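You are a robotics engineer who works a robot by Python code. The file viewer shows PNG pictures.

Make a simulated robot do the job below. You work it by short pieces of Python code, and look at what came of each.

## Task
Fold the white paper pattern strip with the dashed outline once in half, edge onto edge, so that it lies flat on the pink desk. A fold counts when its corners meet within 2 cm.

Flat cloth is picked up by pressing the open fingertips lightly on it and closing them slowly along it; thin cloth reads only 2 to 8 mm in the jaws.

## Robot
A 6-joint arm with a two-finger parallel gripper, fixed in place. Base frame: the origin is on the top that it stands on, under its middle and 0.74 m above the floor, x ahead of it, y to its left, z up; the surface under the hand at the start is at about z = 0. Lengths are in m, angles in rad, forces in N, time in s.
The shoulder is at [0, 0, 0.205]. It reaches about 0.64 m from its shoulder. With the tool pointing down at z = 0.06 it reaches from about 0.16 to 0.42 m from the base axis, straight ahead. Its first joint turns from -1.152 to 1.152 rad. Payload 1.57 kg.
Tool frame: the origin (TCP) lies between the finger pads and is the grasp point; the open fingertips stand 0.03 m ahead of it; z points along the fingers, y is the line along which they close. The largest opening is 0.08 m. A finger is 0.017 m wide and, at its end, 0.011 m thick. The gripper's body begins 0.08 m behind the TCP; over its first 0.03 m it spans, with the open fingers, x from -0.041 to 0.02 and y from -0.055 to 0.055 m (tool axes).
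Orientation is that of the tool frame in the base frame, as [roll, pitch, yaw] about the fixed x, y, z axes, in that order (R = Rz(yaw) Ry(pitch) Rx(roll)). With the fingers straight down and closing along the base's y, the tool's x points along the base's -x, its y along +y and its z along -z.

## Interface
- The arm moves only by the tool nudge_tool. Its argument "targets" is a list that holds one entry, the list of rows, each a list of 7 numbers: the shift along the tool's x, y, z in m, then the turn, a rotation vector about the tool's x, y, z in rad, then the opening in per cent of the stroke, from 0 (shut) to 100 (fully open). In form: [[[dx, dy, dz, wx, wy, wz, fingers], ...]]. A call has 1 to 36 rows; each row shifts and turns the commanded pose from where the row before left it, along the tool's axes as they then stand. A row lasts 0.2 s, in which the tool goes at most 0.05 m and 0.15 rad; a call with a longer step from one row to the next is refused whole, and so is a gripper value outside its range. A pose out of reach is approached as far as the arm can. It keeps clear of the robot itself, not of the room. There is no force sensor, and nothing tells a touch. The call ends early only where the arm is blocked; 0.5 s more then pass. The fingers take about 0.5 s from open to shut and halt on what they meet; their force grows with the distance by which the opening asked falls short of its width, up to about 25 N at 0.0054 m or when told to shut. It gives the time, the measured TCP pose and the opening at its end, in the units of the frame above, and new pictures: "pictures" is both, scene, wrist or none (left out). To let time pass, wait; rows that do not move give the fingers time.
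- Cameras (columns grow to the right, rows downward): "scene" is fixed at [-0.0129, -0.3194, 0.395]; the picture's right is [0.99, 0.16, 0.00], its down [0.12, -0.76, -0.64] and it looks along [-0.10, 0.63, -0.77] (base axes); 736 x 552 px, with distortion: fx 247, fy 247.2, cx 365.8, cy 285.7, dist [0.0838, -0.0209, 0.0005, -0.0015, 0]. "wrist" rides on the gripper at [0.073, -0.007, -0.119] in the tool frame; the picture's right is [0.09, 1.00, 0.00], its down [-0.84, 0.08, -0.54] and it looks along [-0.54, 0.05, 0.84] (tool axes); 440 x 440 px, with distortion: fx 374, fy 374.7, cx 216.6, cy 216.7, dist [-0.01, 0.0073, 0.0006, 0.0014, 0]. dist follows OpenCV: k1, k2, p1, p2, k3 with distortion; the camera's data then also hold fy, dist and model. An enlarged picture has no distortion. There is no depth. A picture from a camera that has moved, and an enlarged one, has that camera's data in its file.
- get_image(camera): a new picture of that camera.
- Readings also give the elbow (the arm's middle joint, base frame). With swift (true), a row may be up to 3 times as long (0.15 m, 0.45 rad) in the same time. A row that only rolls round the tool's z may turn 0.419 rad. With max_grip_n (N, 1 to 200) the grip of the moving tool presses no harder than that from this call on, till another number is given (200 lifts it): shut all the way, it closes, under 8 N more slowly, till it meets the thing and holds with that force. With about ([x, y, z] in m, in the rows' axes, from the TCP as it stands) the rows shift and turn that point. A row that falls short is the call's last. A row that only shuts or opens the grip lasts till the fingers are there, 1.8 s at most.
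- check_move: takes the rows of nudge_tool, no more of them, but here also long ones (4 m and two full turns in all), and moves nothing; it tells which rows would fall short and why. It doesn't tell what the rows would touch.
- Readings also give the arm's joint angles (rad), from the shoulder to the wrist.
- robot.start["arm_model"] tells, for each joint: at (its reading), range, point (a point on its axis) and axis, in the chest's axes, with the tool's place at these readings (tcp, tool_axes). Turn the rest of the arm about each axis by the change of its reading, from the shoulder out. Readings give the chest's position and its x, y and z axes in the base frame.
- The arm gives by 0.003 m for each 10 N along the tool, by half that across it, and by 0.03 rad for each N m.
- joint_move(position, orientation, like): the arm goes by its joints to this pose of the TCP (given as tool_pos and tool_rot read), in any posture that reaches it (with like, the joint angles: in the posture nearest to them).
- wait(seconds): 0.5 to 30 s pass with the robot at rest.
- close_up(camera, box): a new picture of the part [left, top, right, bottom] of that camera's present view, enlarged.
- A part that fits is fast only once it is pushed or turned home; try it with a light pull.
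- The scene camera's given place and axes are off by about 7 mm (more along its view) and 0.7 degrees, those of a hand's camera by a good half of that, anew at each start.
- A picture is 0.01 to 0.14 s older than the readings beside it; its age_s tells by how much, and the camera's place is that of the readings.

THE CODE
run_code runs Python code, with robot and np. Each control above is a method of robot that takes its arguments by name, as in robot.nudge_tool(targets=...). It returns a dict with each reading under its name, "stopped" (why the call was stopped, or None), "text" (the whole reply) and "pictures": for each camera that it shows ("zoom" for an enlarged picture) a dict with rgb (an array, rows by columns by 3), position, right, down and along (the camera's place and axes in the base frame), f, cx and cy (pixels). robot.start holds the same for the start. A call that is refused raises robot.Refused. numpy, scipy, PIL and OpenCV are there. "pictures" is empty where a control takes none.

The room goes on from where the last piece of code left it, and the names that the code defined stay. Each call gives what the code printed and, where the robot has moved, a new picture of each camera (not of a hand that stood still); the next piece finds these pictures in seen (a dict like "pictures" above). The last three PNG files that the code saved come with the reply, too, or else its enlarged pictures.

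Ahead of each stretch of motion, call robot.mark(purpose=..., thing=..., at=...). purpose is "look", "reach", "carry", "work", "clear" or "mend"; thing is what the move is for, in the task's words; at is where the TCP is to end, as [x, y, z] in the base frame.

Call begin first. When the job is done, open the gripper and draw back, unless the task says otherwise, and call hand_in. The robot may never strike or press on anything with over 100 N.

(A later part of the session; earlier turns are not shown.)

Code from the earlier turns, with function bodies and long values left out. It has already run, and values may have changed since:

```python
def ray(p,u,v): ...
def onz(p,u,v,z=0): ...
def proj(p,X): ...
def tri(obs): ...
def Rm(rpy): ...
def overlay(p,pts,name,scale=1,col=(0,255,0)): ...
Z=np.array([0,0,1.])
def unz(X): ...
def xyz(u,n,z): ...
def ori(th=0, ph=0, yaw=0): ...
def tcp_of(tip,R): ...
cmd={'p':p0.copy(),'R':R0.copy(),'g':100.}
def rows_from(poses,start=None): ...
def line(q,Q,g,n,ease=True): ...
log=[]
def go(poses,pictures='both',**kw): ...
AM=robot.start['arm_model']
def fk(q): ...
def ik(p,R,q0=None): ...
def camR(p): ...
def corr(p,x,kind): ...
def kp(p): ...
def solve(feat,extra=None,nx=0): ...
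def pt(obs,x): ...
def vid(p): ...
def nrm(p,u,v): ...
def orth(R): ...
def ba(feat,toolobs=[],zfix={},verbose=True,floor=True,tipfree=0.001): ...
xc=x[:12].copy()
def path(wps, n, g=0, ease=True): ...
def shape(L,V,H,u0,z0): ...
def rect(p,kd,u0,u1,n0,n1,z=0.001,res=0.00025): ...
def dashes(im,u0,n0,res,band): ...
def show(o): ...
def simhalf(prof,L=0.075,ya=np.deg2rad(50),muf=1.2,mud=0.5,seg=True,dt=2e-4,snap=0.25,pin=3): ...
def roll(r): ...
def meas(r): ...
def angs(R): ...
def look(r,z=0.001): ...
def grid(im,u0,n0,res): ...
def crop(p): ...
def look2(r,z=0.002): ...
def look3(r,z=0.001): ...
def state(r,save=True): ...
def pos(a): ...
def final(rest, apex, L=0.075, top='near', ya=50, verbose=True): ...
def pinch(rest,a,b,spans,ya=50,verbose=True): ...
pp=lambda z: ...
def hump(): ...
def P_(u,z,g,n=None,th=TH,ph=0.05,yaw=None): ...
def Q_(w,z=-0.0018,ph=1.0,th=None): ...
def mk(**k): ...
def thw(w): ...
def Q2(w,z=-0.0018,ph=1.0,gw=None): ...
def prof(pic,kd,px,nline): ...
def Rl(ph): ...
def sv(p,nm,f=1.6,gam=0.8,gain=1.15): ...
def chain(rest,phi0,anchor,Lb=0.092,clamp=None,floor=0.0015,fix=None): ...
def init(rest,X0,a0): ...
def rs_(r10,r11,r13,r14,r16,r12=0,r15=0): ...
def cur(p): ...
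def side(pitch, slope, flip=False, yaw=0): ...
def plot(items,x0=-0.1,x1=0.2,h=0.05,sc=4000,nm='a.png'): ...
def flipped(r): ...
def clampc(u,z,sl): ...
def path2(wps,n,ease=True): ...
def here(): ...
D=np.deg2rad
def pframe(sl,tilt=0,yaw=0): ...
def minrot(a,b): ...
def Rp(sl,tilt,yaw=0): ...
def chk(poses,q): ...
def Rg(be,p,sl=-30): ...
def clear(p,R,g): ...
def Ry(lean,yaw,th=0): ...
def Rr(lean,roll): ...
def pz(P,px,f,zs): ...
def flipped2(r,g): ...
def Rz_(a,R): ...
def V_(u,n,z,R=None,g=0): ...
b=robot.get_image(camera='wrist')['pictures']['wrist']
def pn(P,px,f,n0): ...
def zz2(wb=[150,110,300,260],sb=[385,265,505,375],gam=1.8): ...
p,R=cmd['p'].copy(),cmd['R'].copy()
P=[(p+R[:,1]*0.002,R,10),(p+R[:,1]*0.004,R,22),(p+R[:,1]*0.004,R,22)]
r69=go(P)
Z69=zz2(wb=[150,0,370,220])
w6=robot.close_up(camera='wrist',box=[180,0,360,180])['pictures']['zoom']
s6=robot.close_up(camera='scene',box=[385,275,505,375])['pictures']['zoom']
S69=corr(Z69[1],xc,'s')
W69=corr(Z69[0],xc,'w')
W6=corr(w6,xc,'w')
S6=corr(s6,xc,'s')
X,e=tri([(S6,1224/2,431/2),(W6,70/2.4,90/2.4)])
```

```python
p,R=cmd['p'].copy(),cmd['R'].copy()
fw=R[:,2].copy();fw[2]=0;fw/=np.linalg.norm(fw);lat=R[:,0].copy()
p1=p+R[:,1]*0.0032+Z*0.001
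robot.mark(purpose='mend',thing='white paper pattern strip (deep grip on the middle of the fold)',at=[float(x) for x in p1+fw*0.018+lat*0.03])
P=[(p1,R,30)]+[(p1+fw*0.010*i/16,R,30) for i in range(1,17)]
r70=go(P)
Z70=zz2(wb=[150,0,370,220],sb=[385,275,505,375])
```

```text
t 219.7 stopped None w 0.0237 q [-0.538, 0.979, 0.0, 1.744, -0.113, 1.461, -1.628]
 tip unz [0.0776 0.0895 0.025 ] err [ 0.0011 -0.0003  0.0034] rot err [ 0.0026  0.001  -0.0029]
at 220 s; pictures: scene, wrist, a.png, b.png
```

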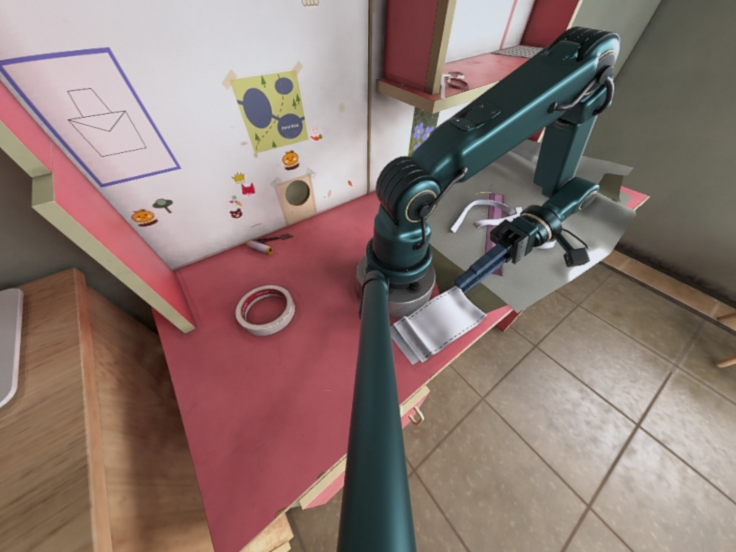

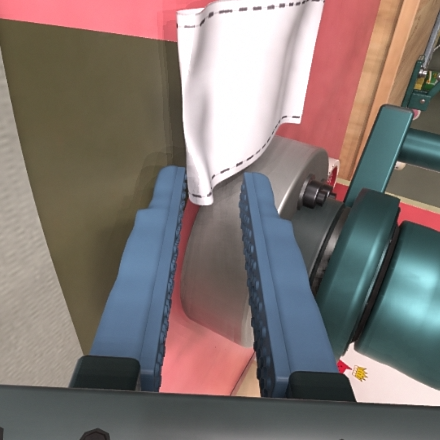

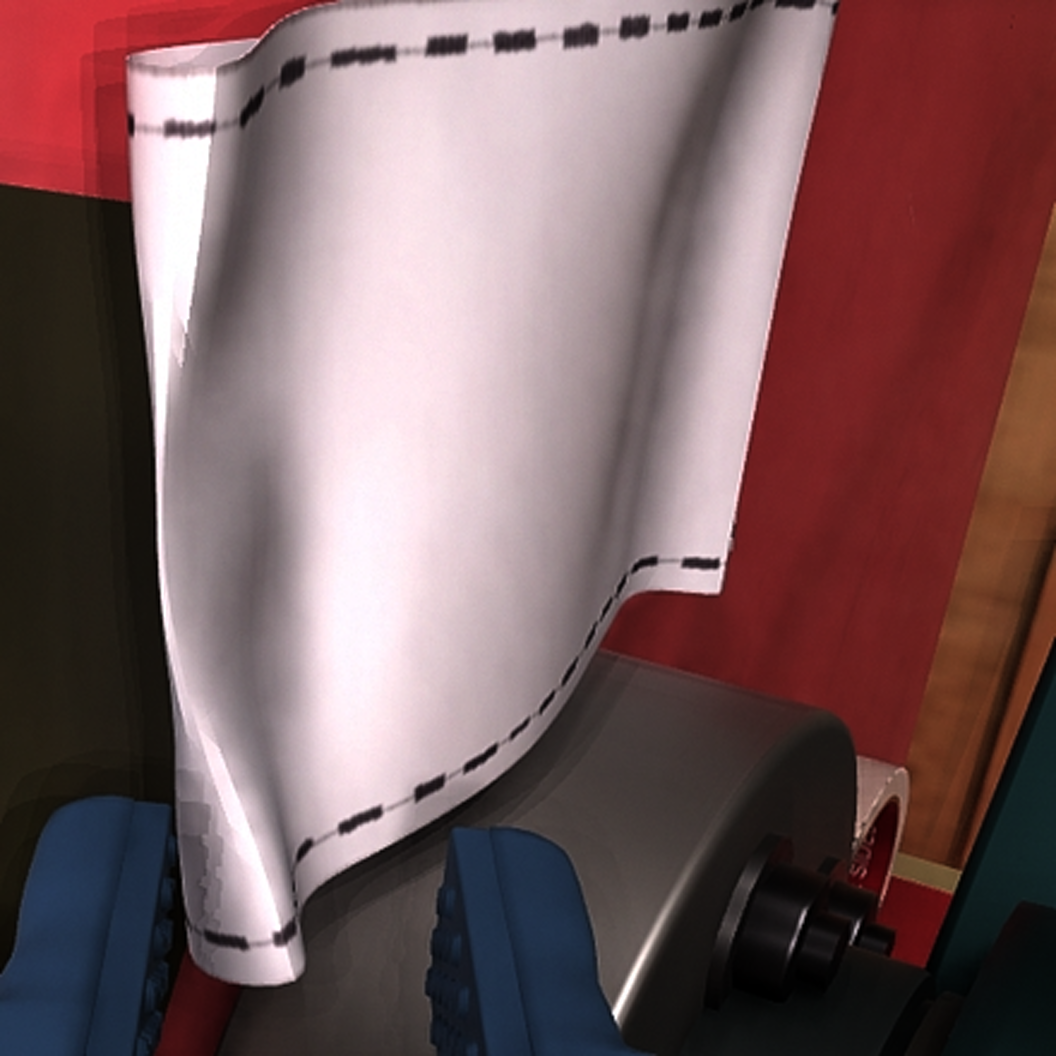

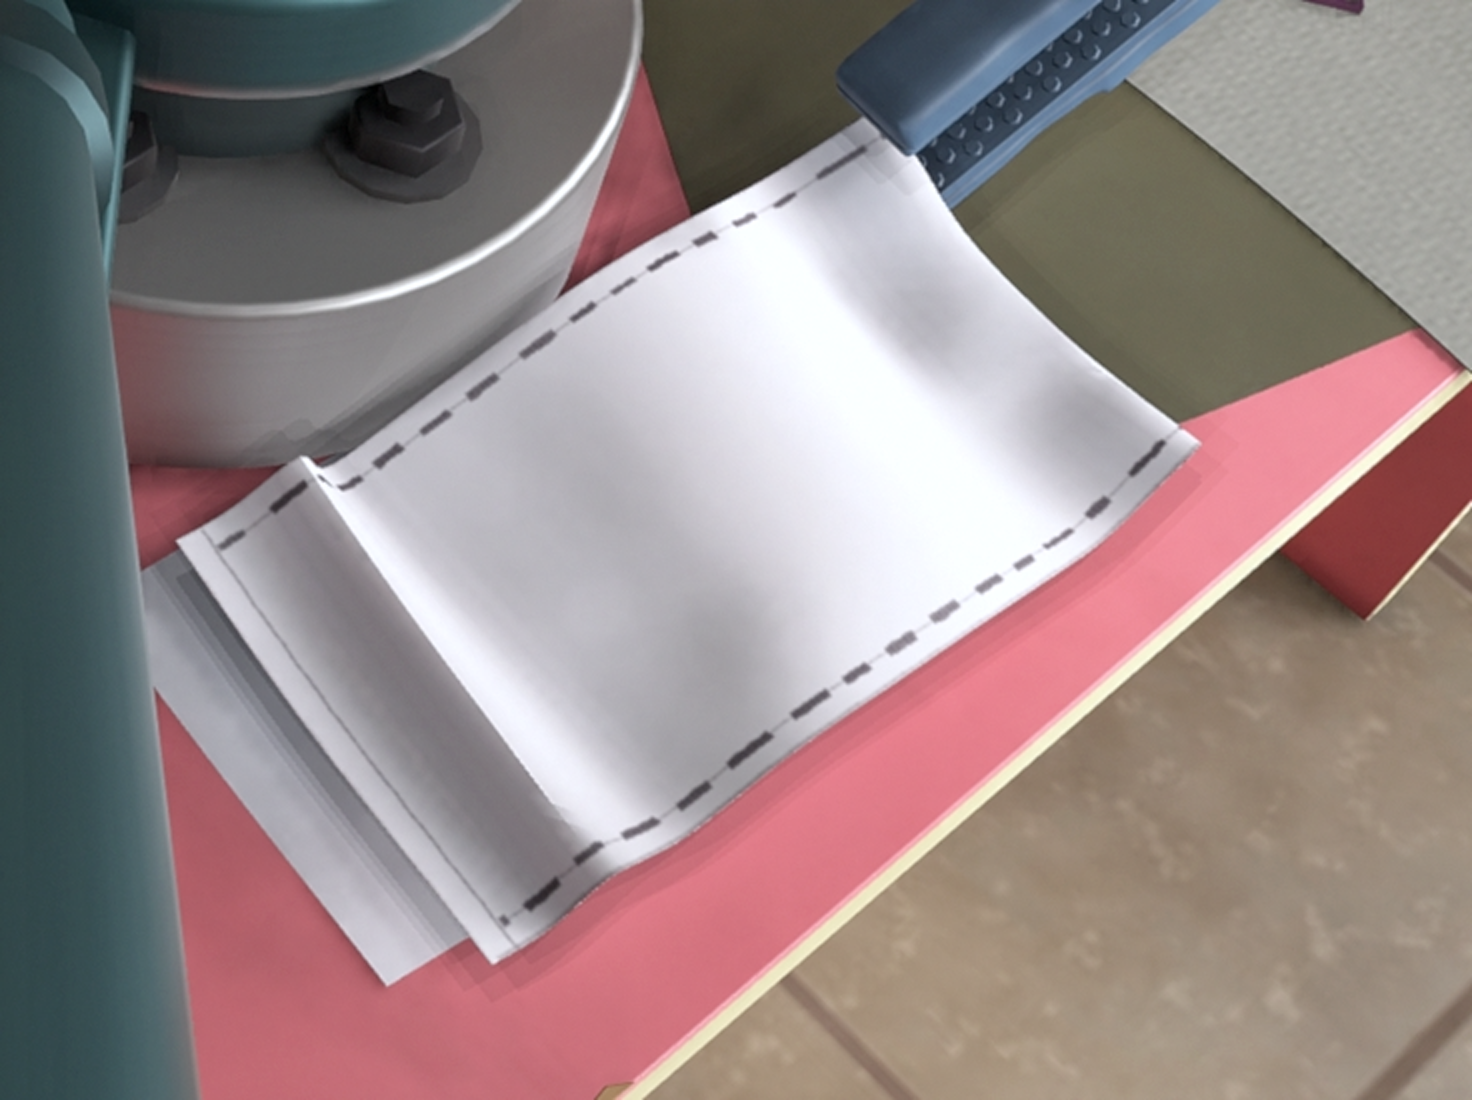

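```python
Bc=corr(b,xc,'w')
for nm,px,zs in [('grey corner',(270,142),[-0.01,-0.005,0.002]),('edge top a',(280,186),[0]),('edge top b',(600,210),[0]),('edge top c',(870,237),[0]),('band a',(280,170),[-0.02,-0.015,-0.01]),('grey edge',(266,225),[0.002]),('grey edge2',(254,450),[0.002]),('ruler',(82,379),[0.004]),('ruler2',(162,470),[0.004]),('ribbon',(70,735),[0.004])]:
    print(nm,pz(Bc,px,2,zs))
q0=r70['joint angles']
for a_ in (70,80,90,95):
    for lean in (50,55,60):
        R=Rz_(-a_,Ry(lean,180));out=[]
        for t in [(0.14,0.198,0.012),(0.11,0.187,0.004)]:
            out.append(ik(tcp_of(xyz(*t),R),R,[-0.3,1.1,0,1.0,-0.3,1.9,-2.5]).round(2))
        print(a_,lean,out)
```

```text
grey corner [array([ 0.14  ,  0.1802, -0.01  ]), array([ 0.1392,  0.1813, -0.005 ]), array([0.138 , 0.1828, 0.002 ])]
edge top a [array([0.1361, 0.1719, 0.    ])]
edge top b [array([0.0535, 0.1728, 0.    ])]
edge top c [array([-0.0202,  0.172 ,  0.    ])]
band a [array([ 0.1391,  0.1709, -0.02  ]), array([ 0.1384,  0.1721, -0.015 ]), array([ 0.1376,  0.1734, -0.01  ])]
grey edge [array([0.1395, 0.1622, 0.002 ])]
grey edge2 [array([0.1451, 0.0918, 0.002 ])]
ruler [array([0.1927, 0.1139, 0.004 ])]
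ruler2 [array([0.1732, 0.0835, 0.004 ])]
ribbon [array([ 0.2232, -0.0505,  0.004 ])]
70 50 [array([ 0.19,  1.55, -0.  ,  0.18,  0.24,  2.25, -1.26]), array([ 0.24,  1.85, -0.  , -0.43,  0.28,  2.57, -1.21])]
70 55 [array([ 0.19,  1.57, -0.  ,  0.17,  0.26,  2.28, -1.25]), array([ 0.24,  1.74, -0.  , -0.1 ,  0.24,  2.44, -1.27])]
70 60 [array([ 0.2 ,  1.59, -0.  ,  0.17,  0.28,  2.31, -1.25]), array([ 0.24,  1.64,  0.  ,  0.18,  0.22,  2.32, -1.32])]
80 50 [array([ 0.27,  1.65, -0.  , -0.06,  0.37,  2.36, -1.08]), array([ 0.32,  1.88,  0.  , -0.53,  0.43,  2.6 , -1.01])]
80 55 [array([ 0.28,  1.58, -0.  ,  0.16,  0.36,  2.28, -1.13]), array([ 0.33,  1.8 ,  0.  , -0.25,  0.39,  2.5 , -1.09])]
80 60 [array([ 0.29,  1.6 ,  0.  ,  0.15,  0.39,  2.31, -1.12]), array([ 0.33,  1.65, -0.  ,  0.16,  0.33,  2.32, -1.2 ])]
90 50 [array([ 0.35,  1.77, -0.  , -0.35,  0.55,  2.47, -0.83]), array([ 0.41,  1.93, -0.  , -0.66,  0.61,  2.63, -0.78])]
90 55 [array([ 0.36,  1.59, -0.  ,  0.14,  0.46,  2.27, -1.01]), array([ 0.42,  1.87,  0.  , -0.44,  0.56,  2.56, -0.87])]
90 60 [array([ 0.37,  1.61,  0.  ,  0.13,  0.5 ,  2.3 , -1.  ]), array([ 0.42,  1.75, -0.  , -0.07,  0.48,  2.43, -1.01])]
95 50 [array([ 0.39,  1.82, -0.  , -0.48,  0.64,  2.51, -0.7 ]), array([ 0.45,  1.96,  0.  , -0.74,  0.7 ,  2.64, -0.66])]
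95 55 [array([ 0.4 ,  1.71,  0.  , -0.15,  0.58,  2.4 , -0.84]), array([ 0.46,  1.91,  0.  , -0.54,  0.66,  2.59, -0.75])]
95 60 [array([ 0.41,  1.62, -0.  ,  0.12,  0.54,  2.3 , -0.94]), array([ 0.47,  1.83, -0.  , -0.26,  0.59,  2.5 , -0.87])]
at 220 s; pictures: none, as the robot has not moved
```

```python
print(AM['range'])
for a_ in (35,45,55,65):
    for uc in (-0.02,0.02,0.06):
        row=[]
        for lean in (35,45,55,62):
            R=Rz_(-a_,Ry(lean,180))
            q=ik(tcp_of(xyz(uc,0.186,0.002),R),R,[-0.3,1.1,0,1.2,-0.1,1.7,-1.5])
            row.append((lean,round(q[0],2),round(q[3],2),round(q[5],2)))
        print(a_,uc,[(l,float(x),float(y),float(z)) for l,x,y,z in row])
```

```text
[[-1.11701, 1.11701], [-1.46608, 2.05949], [0.0, 0.0], [0.03491, 2.56563], [-2.86234, 2.86234], [-2.00713, 2.00713], [-3.00197, 3.00197]]
35 -0.02 [(35, 0.3, 1.99, 1.02), (45, 0.25, 1.81, 1.21), (55, 0.22, 1.6, 1.41), (62, 0.2, 1.45, 1.56)]
35 0.02 [(35, 0.18, 1.87, 1.11), (45, 0.14, 1.66, 1.32), (55, 0.12, 1.43, 1.54), (62, 0.11, 1.25, 1.7)]
35 0.06 [(35, 0.07, 1.72, 1.21), (45, 0.05, 1.47, 1.44), (55, 0.03, 1.2, 1.69), (62, 0.03, 0.97, 1.87)]
45 -0.02 [(35, 0.38, 1.89, 1.09), (45, 0.34, 1.69, 1.3), (55, 0.31, 1.46, 1.52), (62, 0.3, 1.29, 1.67)]
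45 0.02 [(35, 0.25, 1.79, 1.17), (45, 0.23, 1.55, 1.4), (55, 0.21, 1.3, 1.63), (62, 0.2, 1.09, 1.8)]
45 0.06 [(35, 0.15, 1.65, 1.26), (45, 0.13, 1.38, 1.51), (55, 0.12, 1.08, 1.77), (62, 0.12, 0.8, 1.98)]
55 -0.02 [(35, 0.45, 1.81, 1.16), (45, 0.42, 1.58, 1.38), (55, 0.41, 1.33, 1.61), (62, 0.4, 1.13, 1.78)]
55 0.02 [(35, 0.33, 1.72, 1.22), (45, 0.32, 1.47, 1.46), (55, 0.3, 1.18, 1.71), (62, 0.3, 0.95, 1.9)]
55 0.06 [(35, 0.22, 1.59, 1.3), (45, 0.22, 1.31, 1.56), (55, 0.21, 0.98, 1.84), (62, 0.21, 0.65, 2.09)]
65 -0.02 [(35, 0.53, 1.73, 1.21), (45, 0.51, 1.48, 1.45), (55, 0.5, 1.21, 1.69), (62, 0.49, 0.98, 1.88)]
65 0.02 [(35, 0.41, 1.66, 1.26), (45, 0.4, 1.39, 1.51), (55, 0.4, 1.09, 1.77), (62, 0.39, 0.82, 1.98)]
65 0.06 [(35, 0.29, 1.55, 1.33), (45, 0.3, 1.26, 1.59), (55, 0.3, 0.91, 1.88), (62, 0.3, 0.52, 2.16)]
at 220 s; pictures: none, as the robot has not moved
```

```python
p,R=cmd['p'].copy(),cmd['R'].copy()
S70=corr(Z70[1],xc,'s');W70=corr(Z70[0],xc,'w')
X,e=tri([(S70,1198/2,443/2),(W70,160/2.4,72/2.4)]);fP=unz(X);print('foldP',fP.round(4),e[0])
print('nearP',pz(S70,(388,986),2,[0.001]),'farP',pz(S70,(495,963),2,[0.005,0.01]),'farM',pz(S70,(178,540),2,[0.005,0.01]))
pS=p-R[:,1]*0.0105
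tS=pS+0.03*R[:,2];print('shut tip',unz(tS))
RE_=Rz_(-60,Ry(58,180))
tipE_=xyz(0.000,0.1835,0.012)
wps=[(tS,R,0),(xyz(0.055,0.135,0.028),Rz_(-28,Ry(59,180)),0),(xyz(0.012,0.177,0.022),Rz_(-54,Ry(58,180)),0),(tipE_,RE_,0)]
Pc=path2(wps,14)
Pg=[(p-R[:,1]*0.005,R,16),(pS,R,0),(pS,R,0),(pS,R,0)]
print(robot.check_move(targets=[rows_from(Pg+Pc)])['text'],max(np.linalg.norm(r[3:6]) for r in rows_from(Pg+Pc)))
print(ik(Pc[-1][0],RE_,r70['joint angles']).round(2))
```

```text
foldP [0.0788 0.1569 0.0124] 0.0007308358162005137
nearP [array([-0.0855,  0.1425,  0.001 ])] farP [array([-0.0722,  0.1501,  0.005 ]), array([-0.0743,  0.151 ,  0.01  ])] farM [array([-0.063 ,  0.0691,  0.005 ]), array([-0.0652,  0.0711,  0.01  ])]
shut tip [0.0817 0.0905 0.0126]
every row is in reach 0.08735133485086635
[ 0.4   1.22  0.    1.16 -0.12  1.77 -1.67]
at 220 s; pictures: scene, wrist
```

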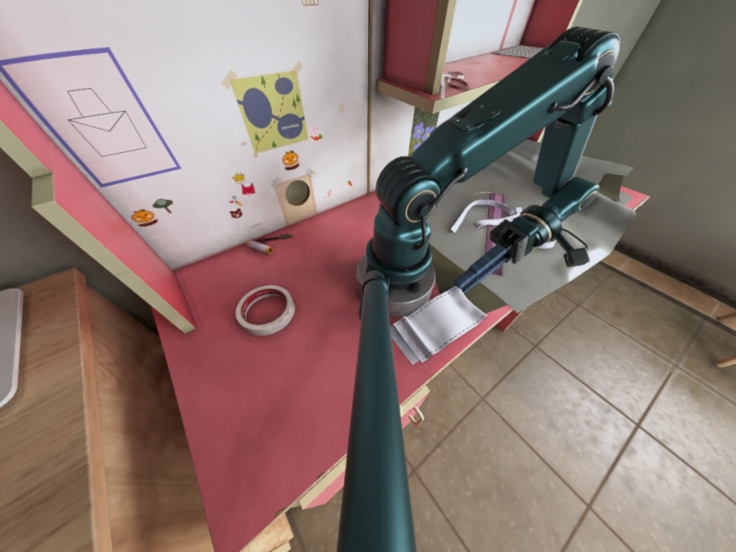

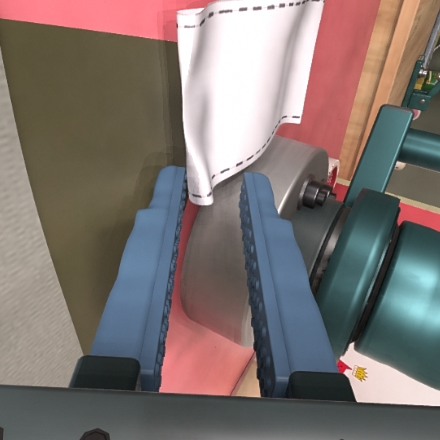

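```python
tipE_=xyz(0.000,0.186,0.012)
wps=[(tS,R,0),(xyz(0.055,0.137,0.028),Rz_(-28,Ry(59,180)),0),(xyz(0.012,0.179,0.022),Rz_(-54,Ry(58,180)),0),(tipE_,RE_,0)]
Pc=path2(wps,14)
robot.mark(purpose='mend',thing='white paper pattern strip (bring the fold to the desk edge for a deep grip)',at=[float(x) for x in Pc[-1][0]])
r71=go(Pg+Pc)
Z71=zz2(wb=[120,0,380,260],sb=[350,285,490,400])
```

```text
t 223.7 stopped None w 0.0018 q [0.394, 1.215, 0.0, 1.157, -0.12, 1.777, -1.669]
 tip unz [-0.0001  0.1831  0.0126] err [-0.     -0.003   0.0006] rot err [0.0017 0.0031 0.0004]
at 224 s; pictures: scene, wrist, a.png, b.png
```

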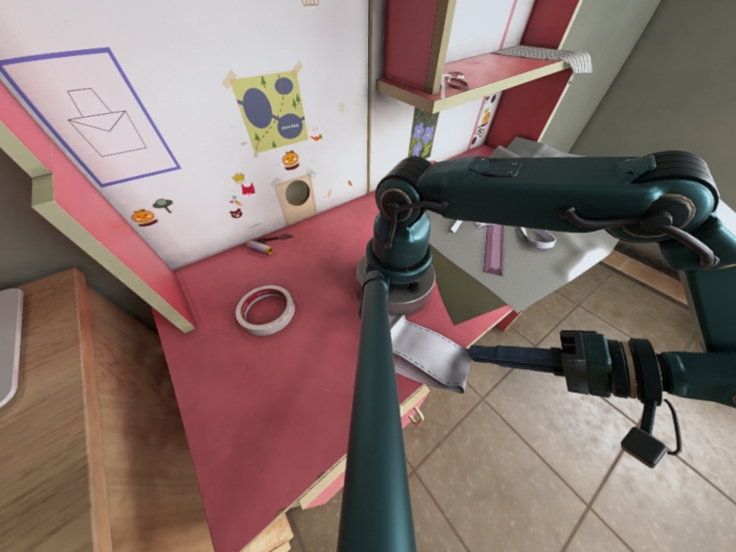

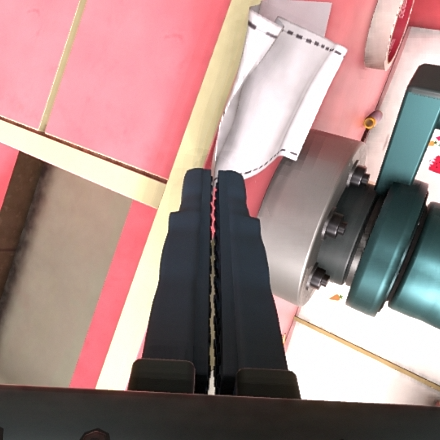

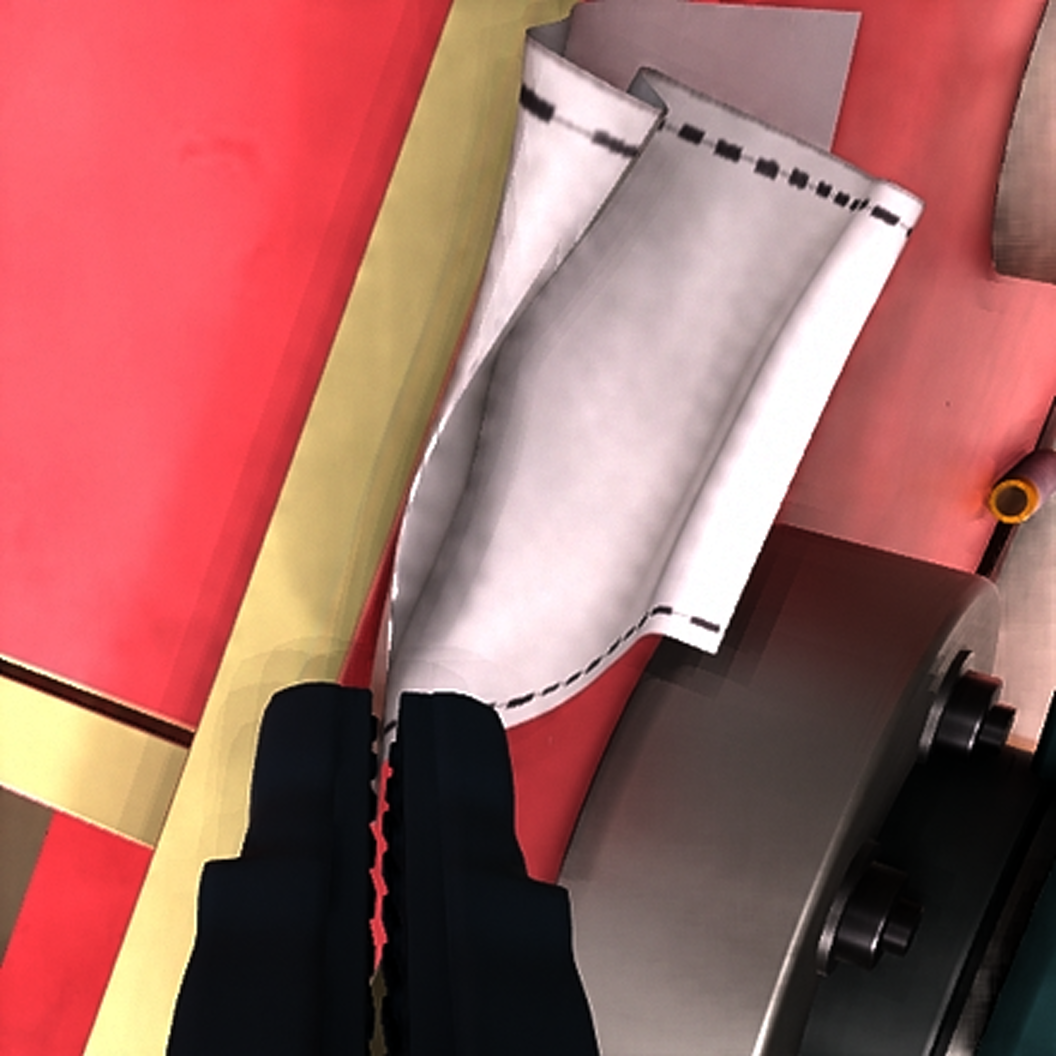

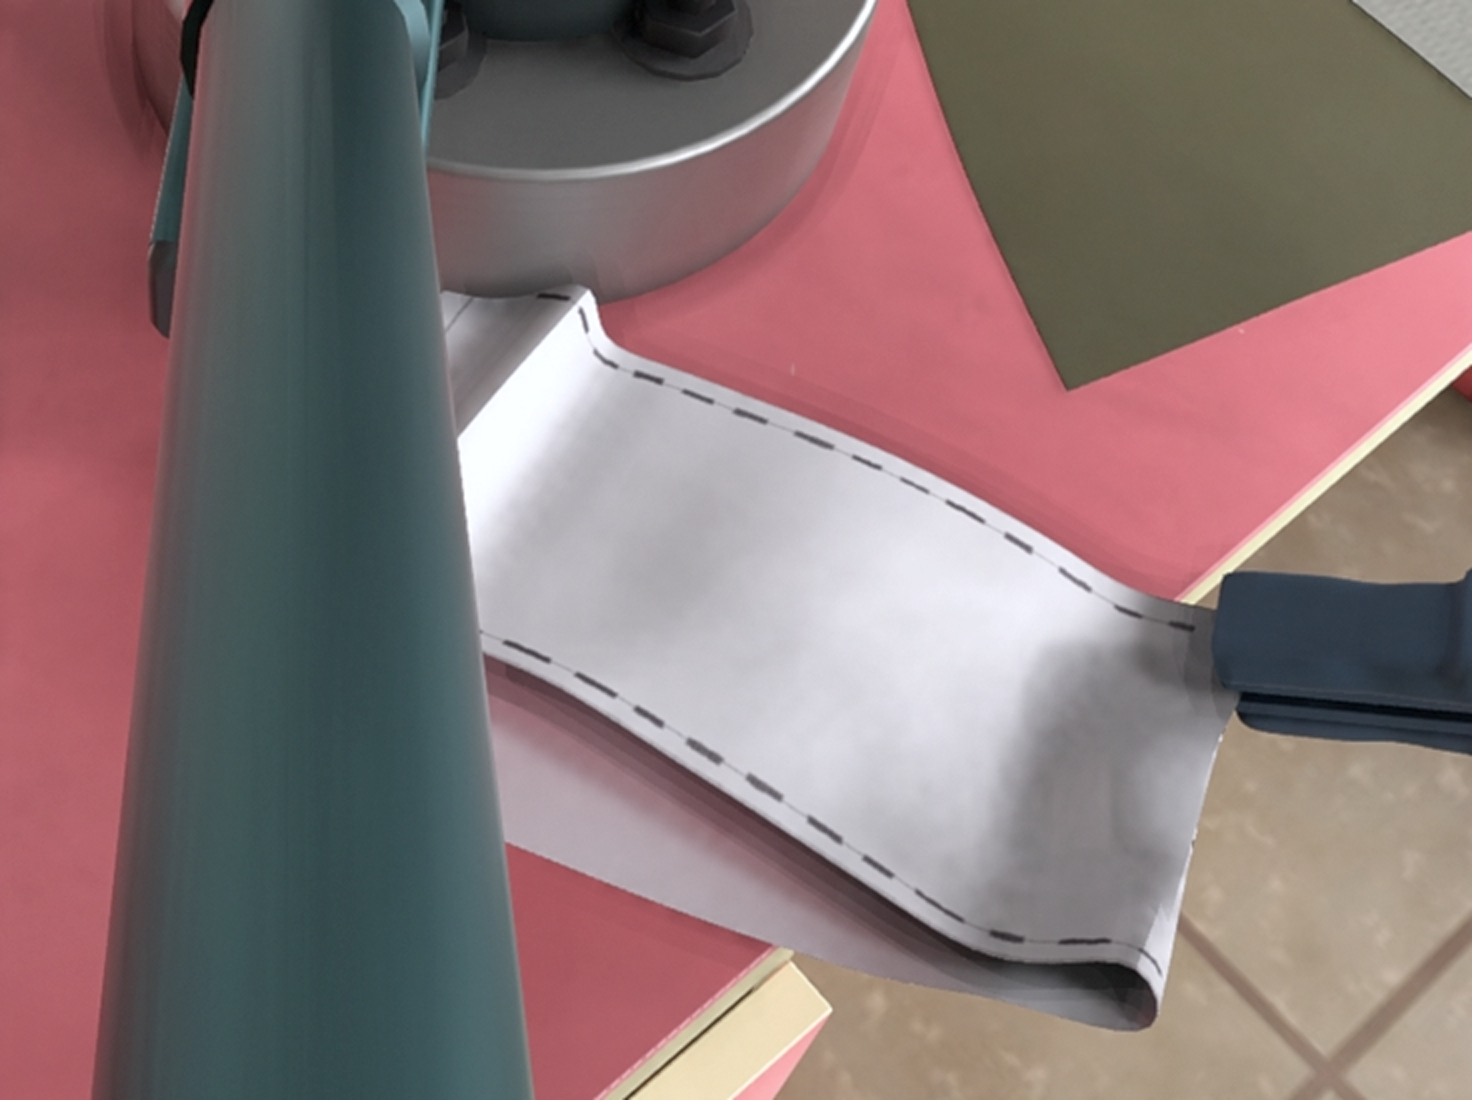

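```python
s7=robot.close_up(camera='scene',box=[385,355,475,445])['pictures']['zoom']
w7=robot.close_up(camera='wrist',box=[0,0,260,260])['pictures']['zoom']
sv(s7,'a.png',f=1.6,gam=0.85,gain=1.1);sv(w7,'b.png',f=2.4,gam=1.6,gain=1.0)
```

```text
at 224 s; pictures: a.png, b.png
```

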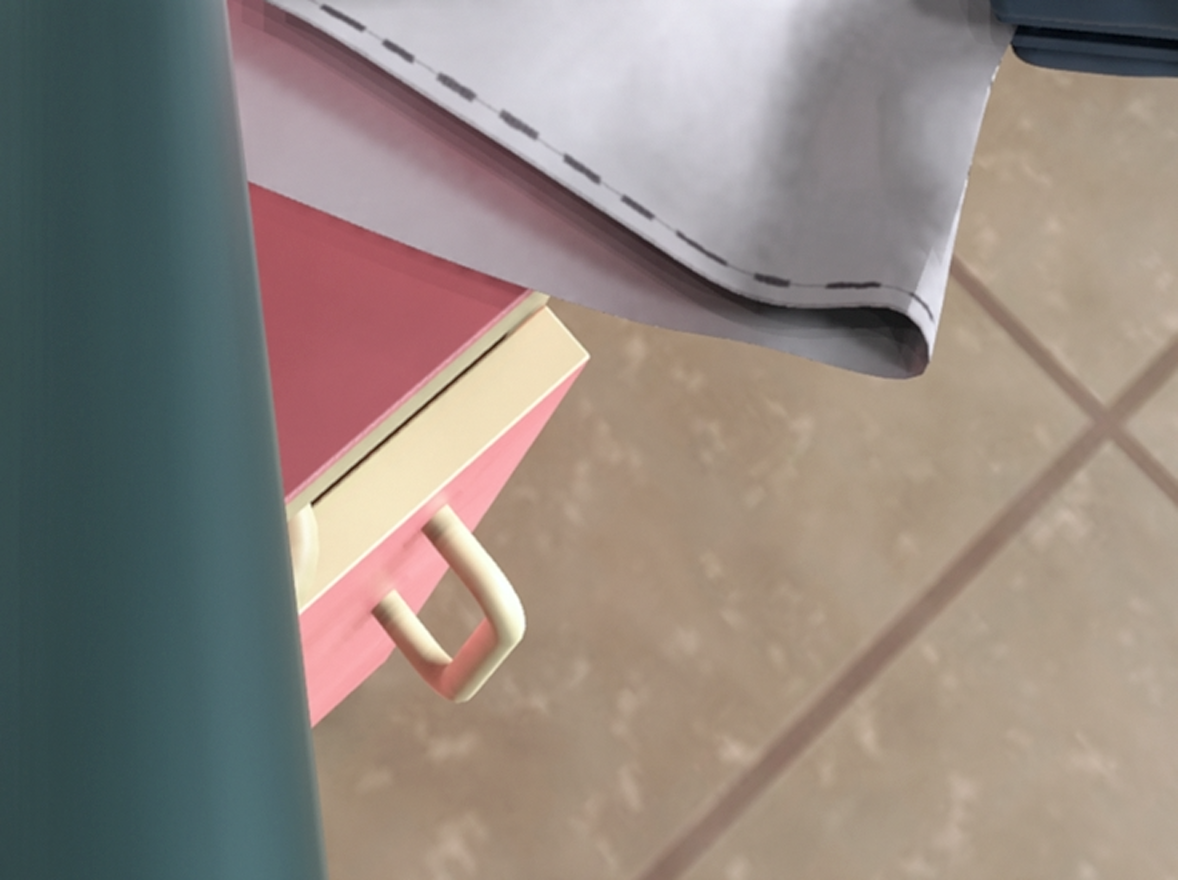

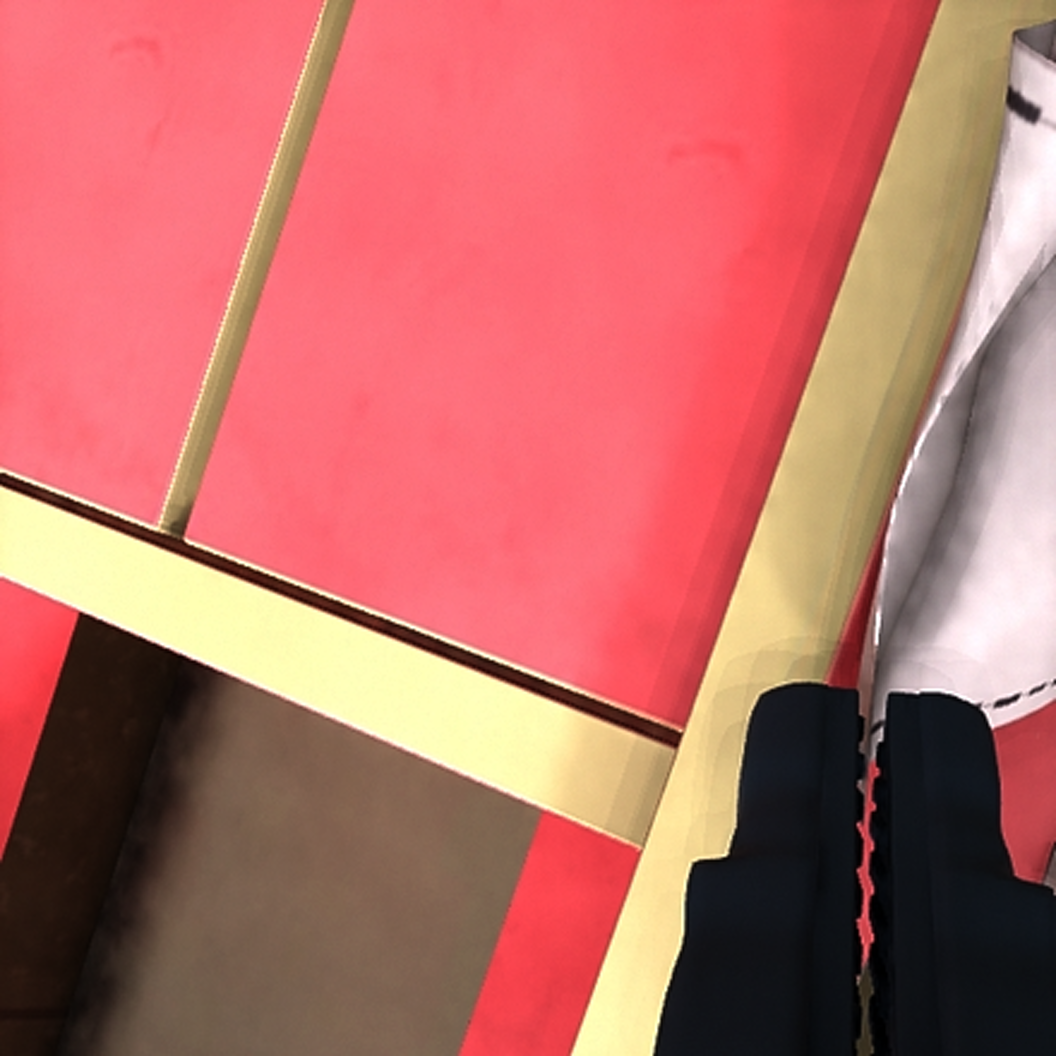

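```python
p,R=cmd['p'].copy(),cmd['R'].copy()
P=[(p-Z*0.001,R,12),(p-Z*0.002,R,28),(p-Z*0.003,R,45),(p-Z*0.003,R,45)]
r72=go(P)
Z72=zz2(wb=[120,0,380,260],sb=[350,285,490,400])
```

```text
t 225.1 stopped None w 0.0364 q [0.394, 1.222, 0.0, 1.15, -0.12, 1.773, -1.667]
 tip unz [0.0001 0.1852 0.0116] err [ 0.0001 -0.0009  0.0027] rot err [0.0027 0.0014 0.0015]
at 225 s; pictures: scene, wrist, a.png, b.png
```

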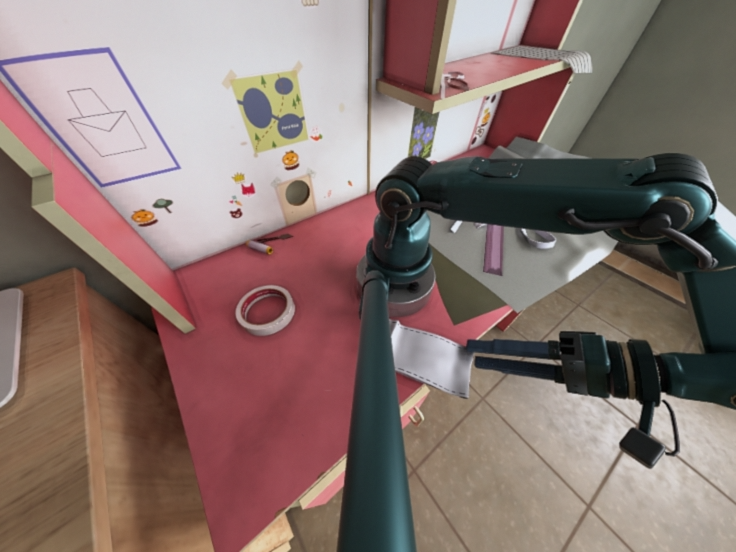

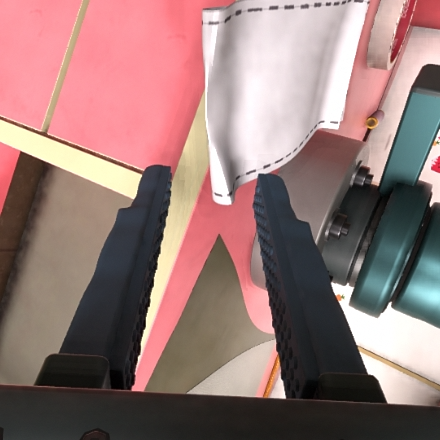

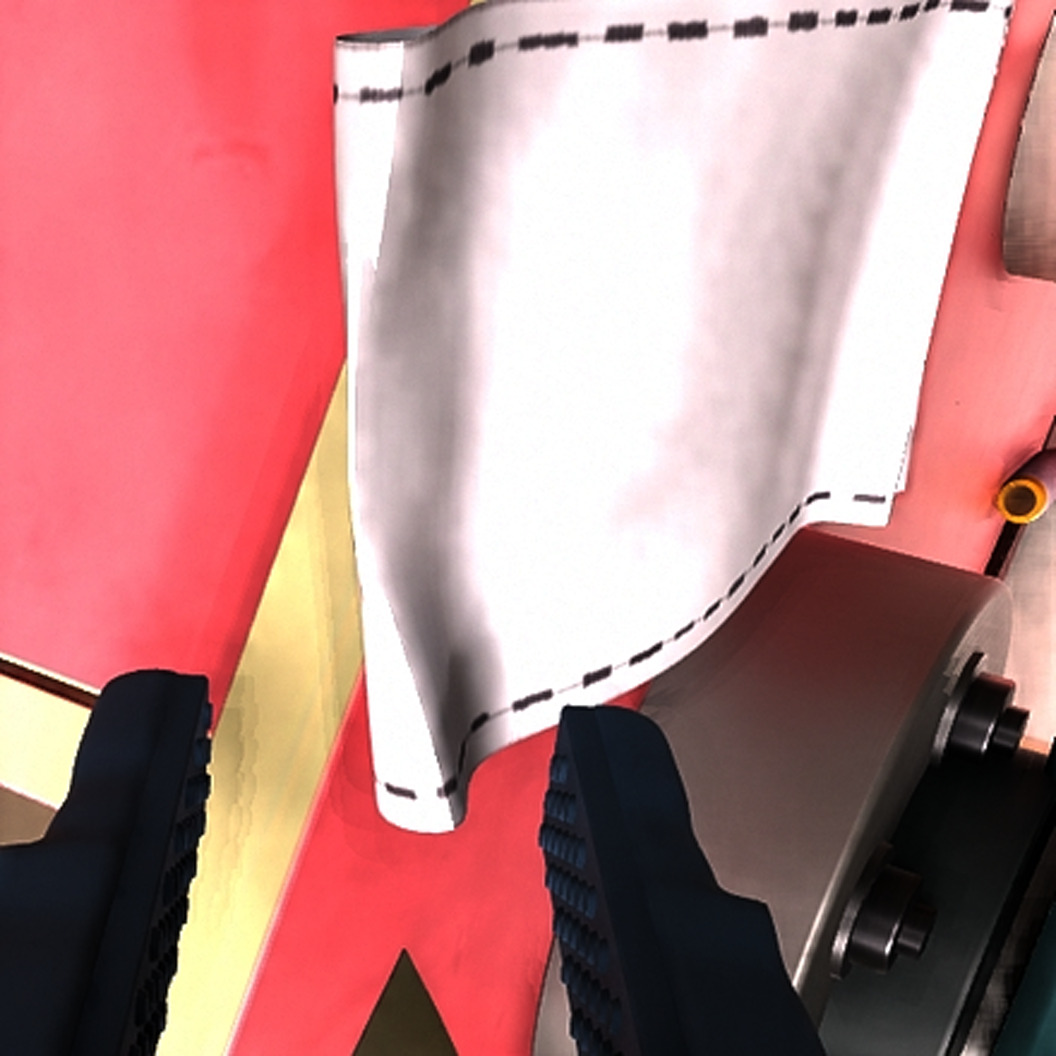

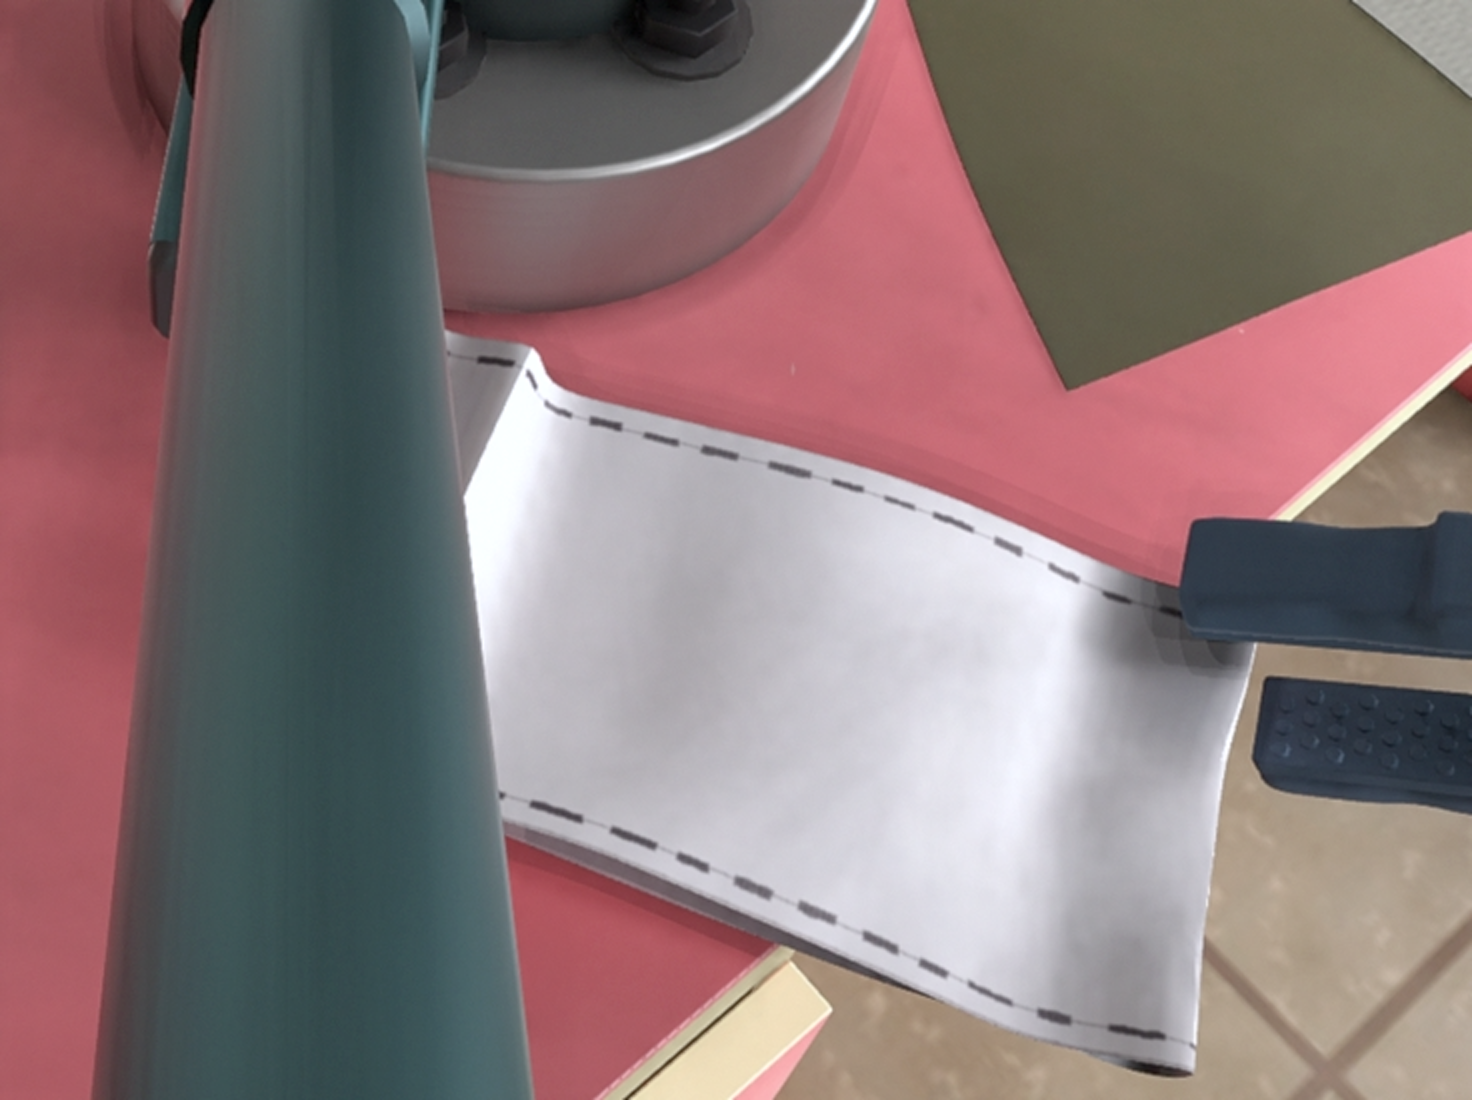

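```python
S72=corr(Z72[1],xc,'s');W72=corr(Z72[0],xc,'w')
T72={}
for nm,ps,pw in [('d15P',(1137,1032),(438,80)),('d14P',(1054,1017),(482,51)),('d13P',(990,992),(548,40)),('d12P',(933,966),(624,32)),('d10P',(817,912),(750,26)),('d8P',(692,861),(846,17)),('d7P',(633,837),(879,15)),('foldP',(1194,1072),(390,42)),('d13M',(1116,598),(479,720)),('d12M',(1063,573),(533,700)),('d11M',(1008,547),(597,677)),('d10M',(952,520),(646,656)),('d4M',(558,409),(818,497)),('waveM',(531,347),(887,525))]:
    X,e=tri([(S72,ps[0]/2,ps[1]/2),(W72,pw[0]/2.4,pw[1]/2.4)]);T72[nm]=unz(X);print(nm,unz(X).round(4),round(e[0]*1000,1))
for z in (0.002,0.005,0.008,0.011):
    print(z,[pz(W72,px,2.4,[z])[0][:2] for px in [(352,350),(353,430),(355,510)]],[pz(S72,px,2,[z])[0][:2] for px in [(1208,900),(1214,840),(1224,770)]])
print('bottom +edge',pz(S72,(510,840),2,[0.001]),pz(S72,(790,947),2,[0.001]))
pm,Rm_=meas(r72);print(unz(pm+0.03*Rm_[:,2]),unz(Rm_.T).round(3))
```

```text
d15P [-0.06    0.2164  0.0109] 1.3
d14P [-0.0675  0.2073  0.0086] 1.3
d13P [-0.0733  0.199   0.0103] 1.2
d12P [-0.079   0.1914  0.0139] 1.2
d10P [-0.0896  0.1756  0.0199] 1.3
d8P [-0.1009  0.159   0.0238] 1.3
d7P [-0.106   0.151   0.0248] 1.4
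foldP [-0.0581  0.2254  0.0112] 1.2
d13M [-0.01    0.1689  0.0155] 0.8
d12M [-0.0148  0.1608  0.0177] 0.9
d11M [-0.0206  0.1526  0.0214] 1.0
d10M [-0.0257  0.144   0.0236] 1.0
d4M [-0.0643  0.088   0.0229] 1.1
waveM [-0.0646  0.0797  0.0331] 1.2
0.002 [array([-0.0391,  0.1993]), array([-0.0326,  0.194 ]), array([-0.0256,  0.1881])] [array([-0.0318,  0.2106]), array([-0.0232,  0.205 ]), array([-0.0124,  0.1984])]
0.005 [array([-0.0379,  0.2041]), array([-0.0316,  0.199 ]), array([-0.0249,  0.1933])] [array([-0.0334,  0.2107]), array([-0.0249,  0.2051]), array([-0.0142,  0.1986])]
0.008 [array([-0.0366,  0.2089]), array([-0.0306,  0.2039]), array([-0.0241,  0.1985])] [array([-0.035 ,  0.2108]), array([-0.0265,  0.2052]), array([-0.0159,  0.1987])]
0.011 [array([-0.0354,  0.2137]), array([-0.0296,  0.2089]), array([-0.0234,  0.2036])] [array([-0.0366,  0.2108]), array([-0.0282,  0.2053]), array([-0.0176,  0.1989])]
bottom +edge [array([-0.1151,  0.1358,  0.001 ])] [array([-0.0907,  0.1754,  0.001 ])]
[-0.0005  0.1842  0.0117] [[-0.866  0.5    0.001]
 [-0.265 -0.461  0.847]
 [-0.424 -0.733 -0.532]]
at 225 s; pictures: none, as the robot has not moved
```

```python
RD=Rz_(-56.5,Ry(58,180))
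dv=np.array([-np.cos(D(56.5)),-np.sin(D(56.5))])
cm=np.array([-0.0262,0.2047])
tt=cm+0.0245*dv
tipD=xyz(tt[0]+0.0005,tt[1]+0.0018,0.008-0.0027)
mid=xyz(-0.021,0.193,0.0085)
P=path2([here(),(mid,Rz_(-58,Ry(58,180)),45),(tipD,RD,45)],6)
print(unz(tipD),robot.check_move(targets=[rows_from(P)])['text'])
robot.mark(purpose='reach',thing='white paper pattern strip (middle of the fold)',at=[float(x) for x in P[-1][0]])
r73=go(P)
Z73=zz2(wb=[120,40,380,300],sb=[380,310,500,410])
```

```text
[-0.0392  0.1861  0.0053] every row is in reach
t 226.8 stopped None w 0.0364 q [0.463, 1.183, 0.0, 1.292, -0.225, 1.658, -1.737]
 tip unz [-0.0371  0.1864  0.0059] err [0.0021 0.0003 0.0007] rot err [ 0.0037 -0.0003 -0.001 ]
at 227 s; pictures: scene, wrist, a.png, b.png
```

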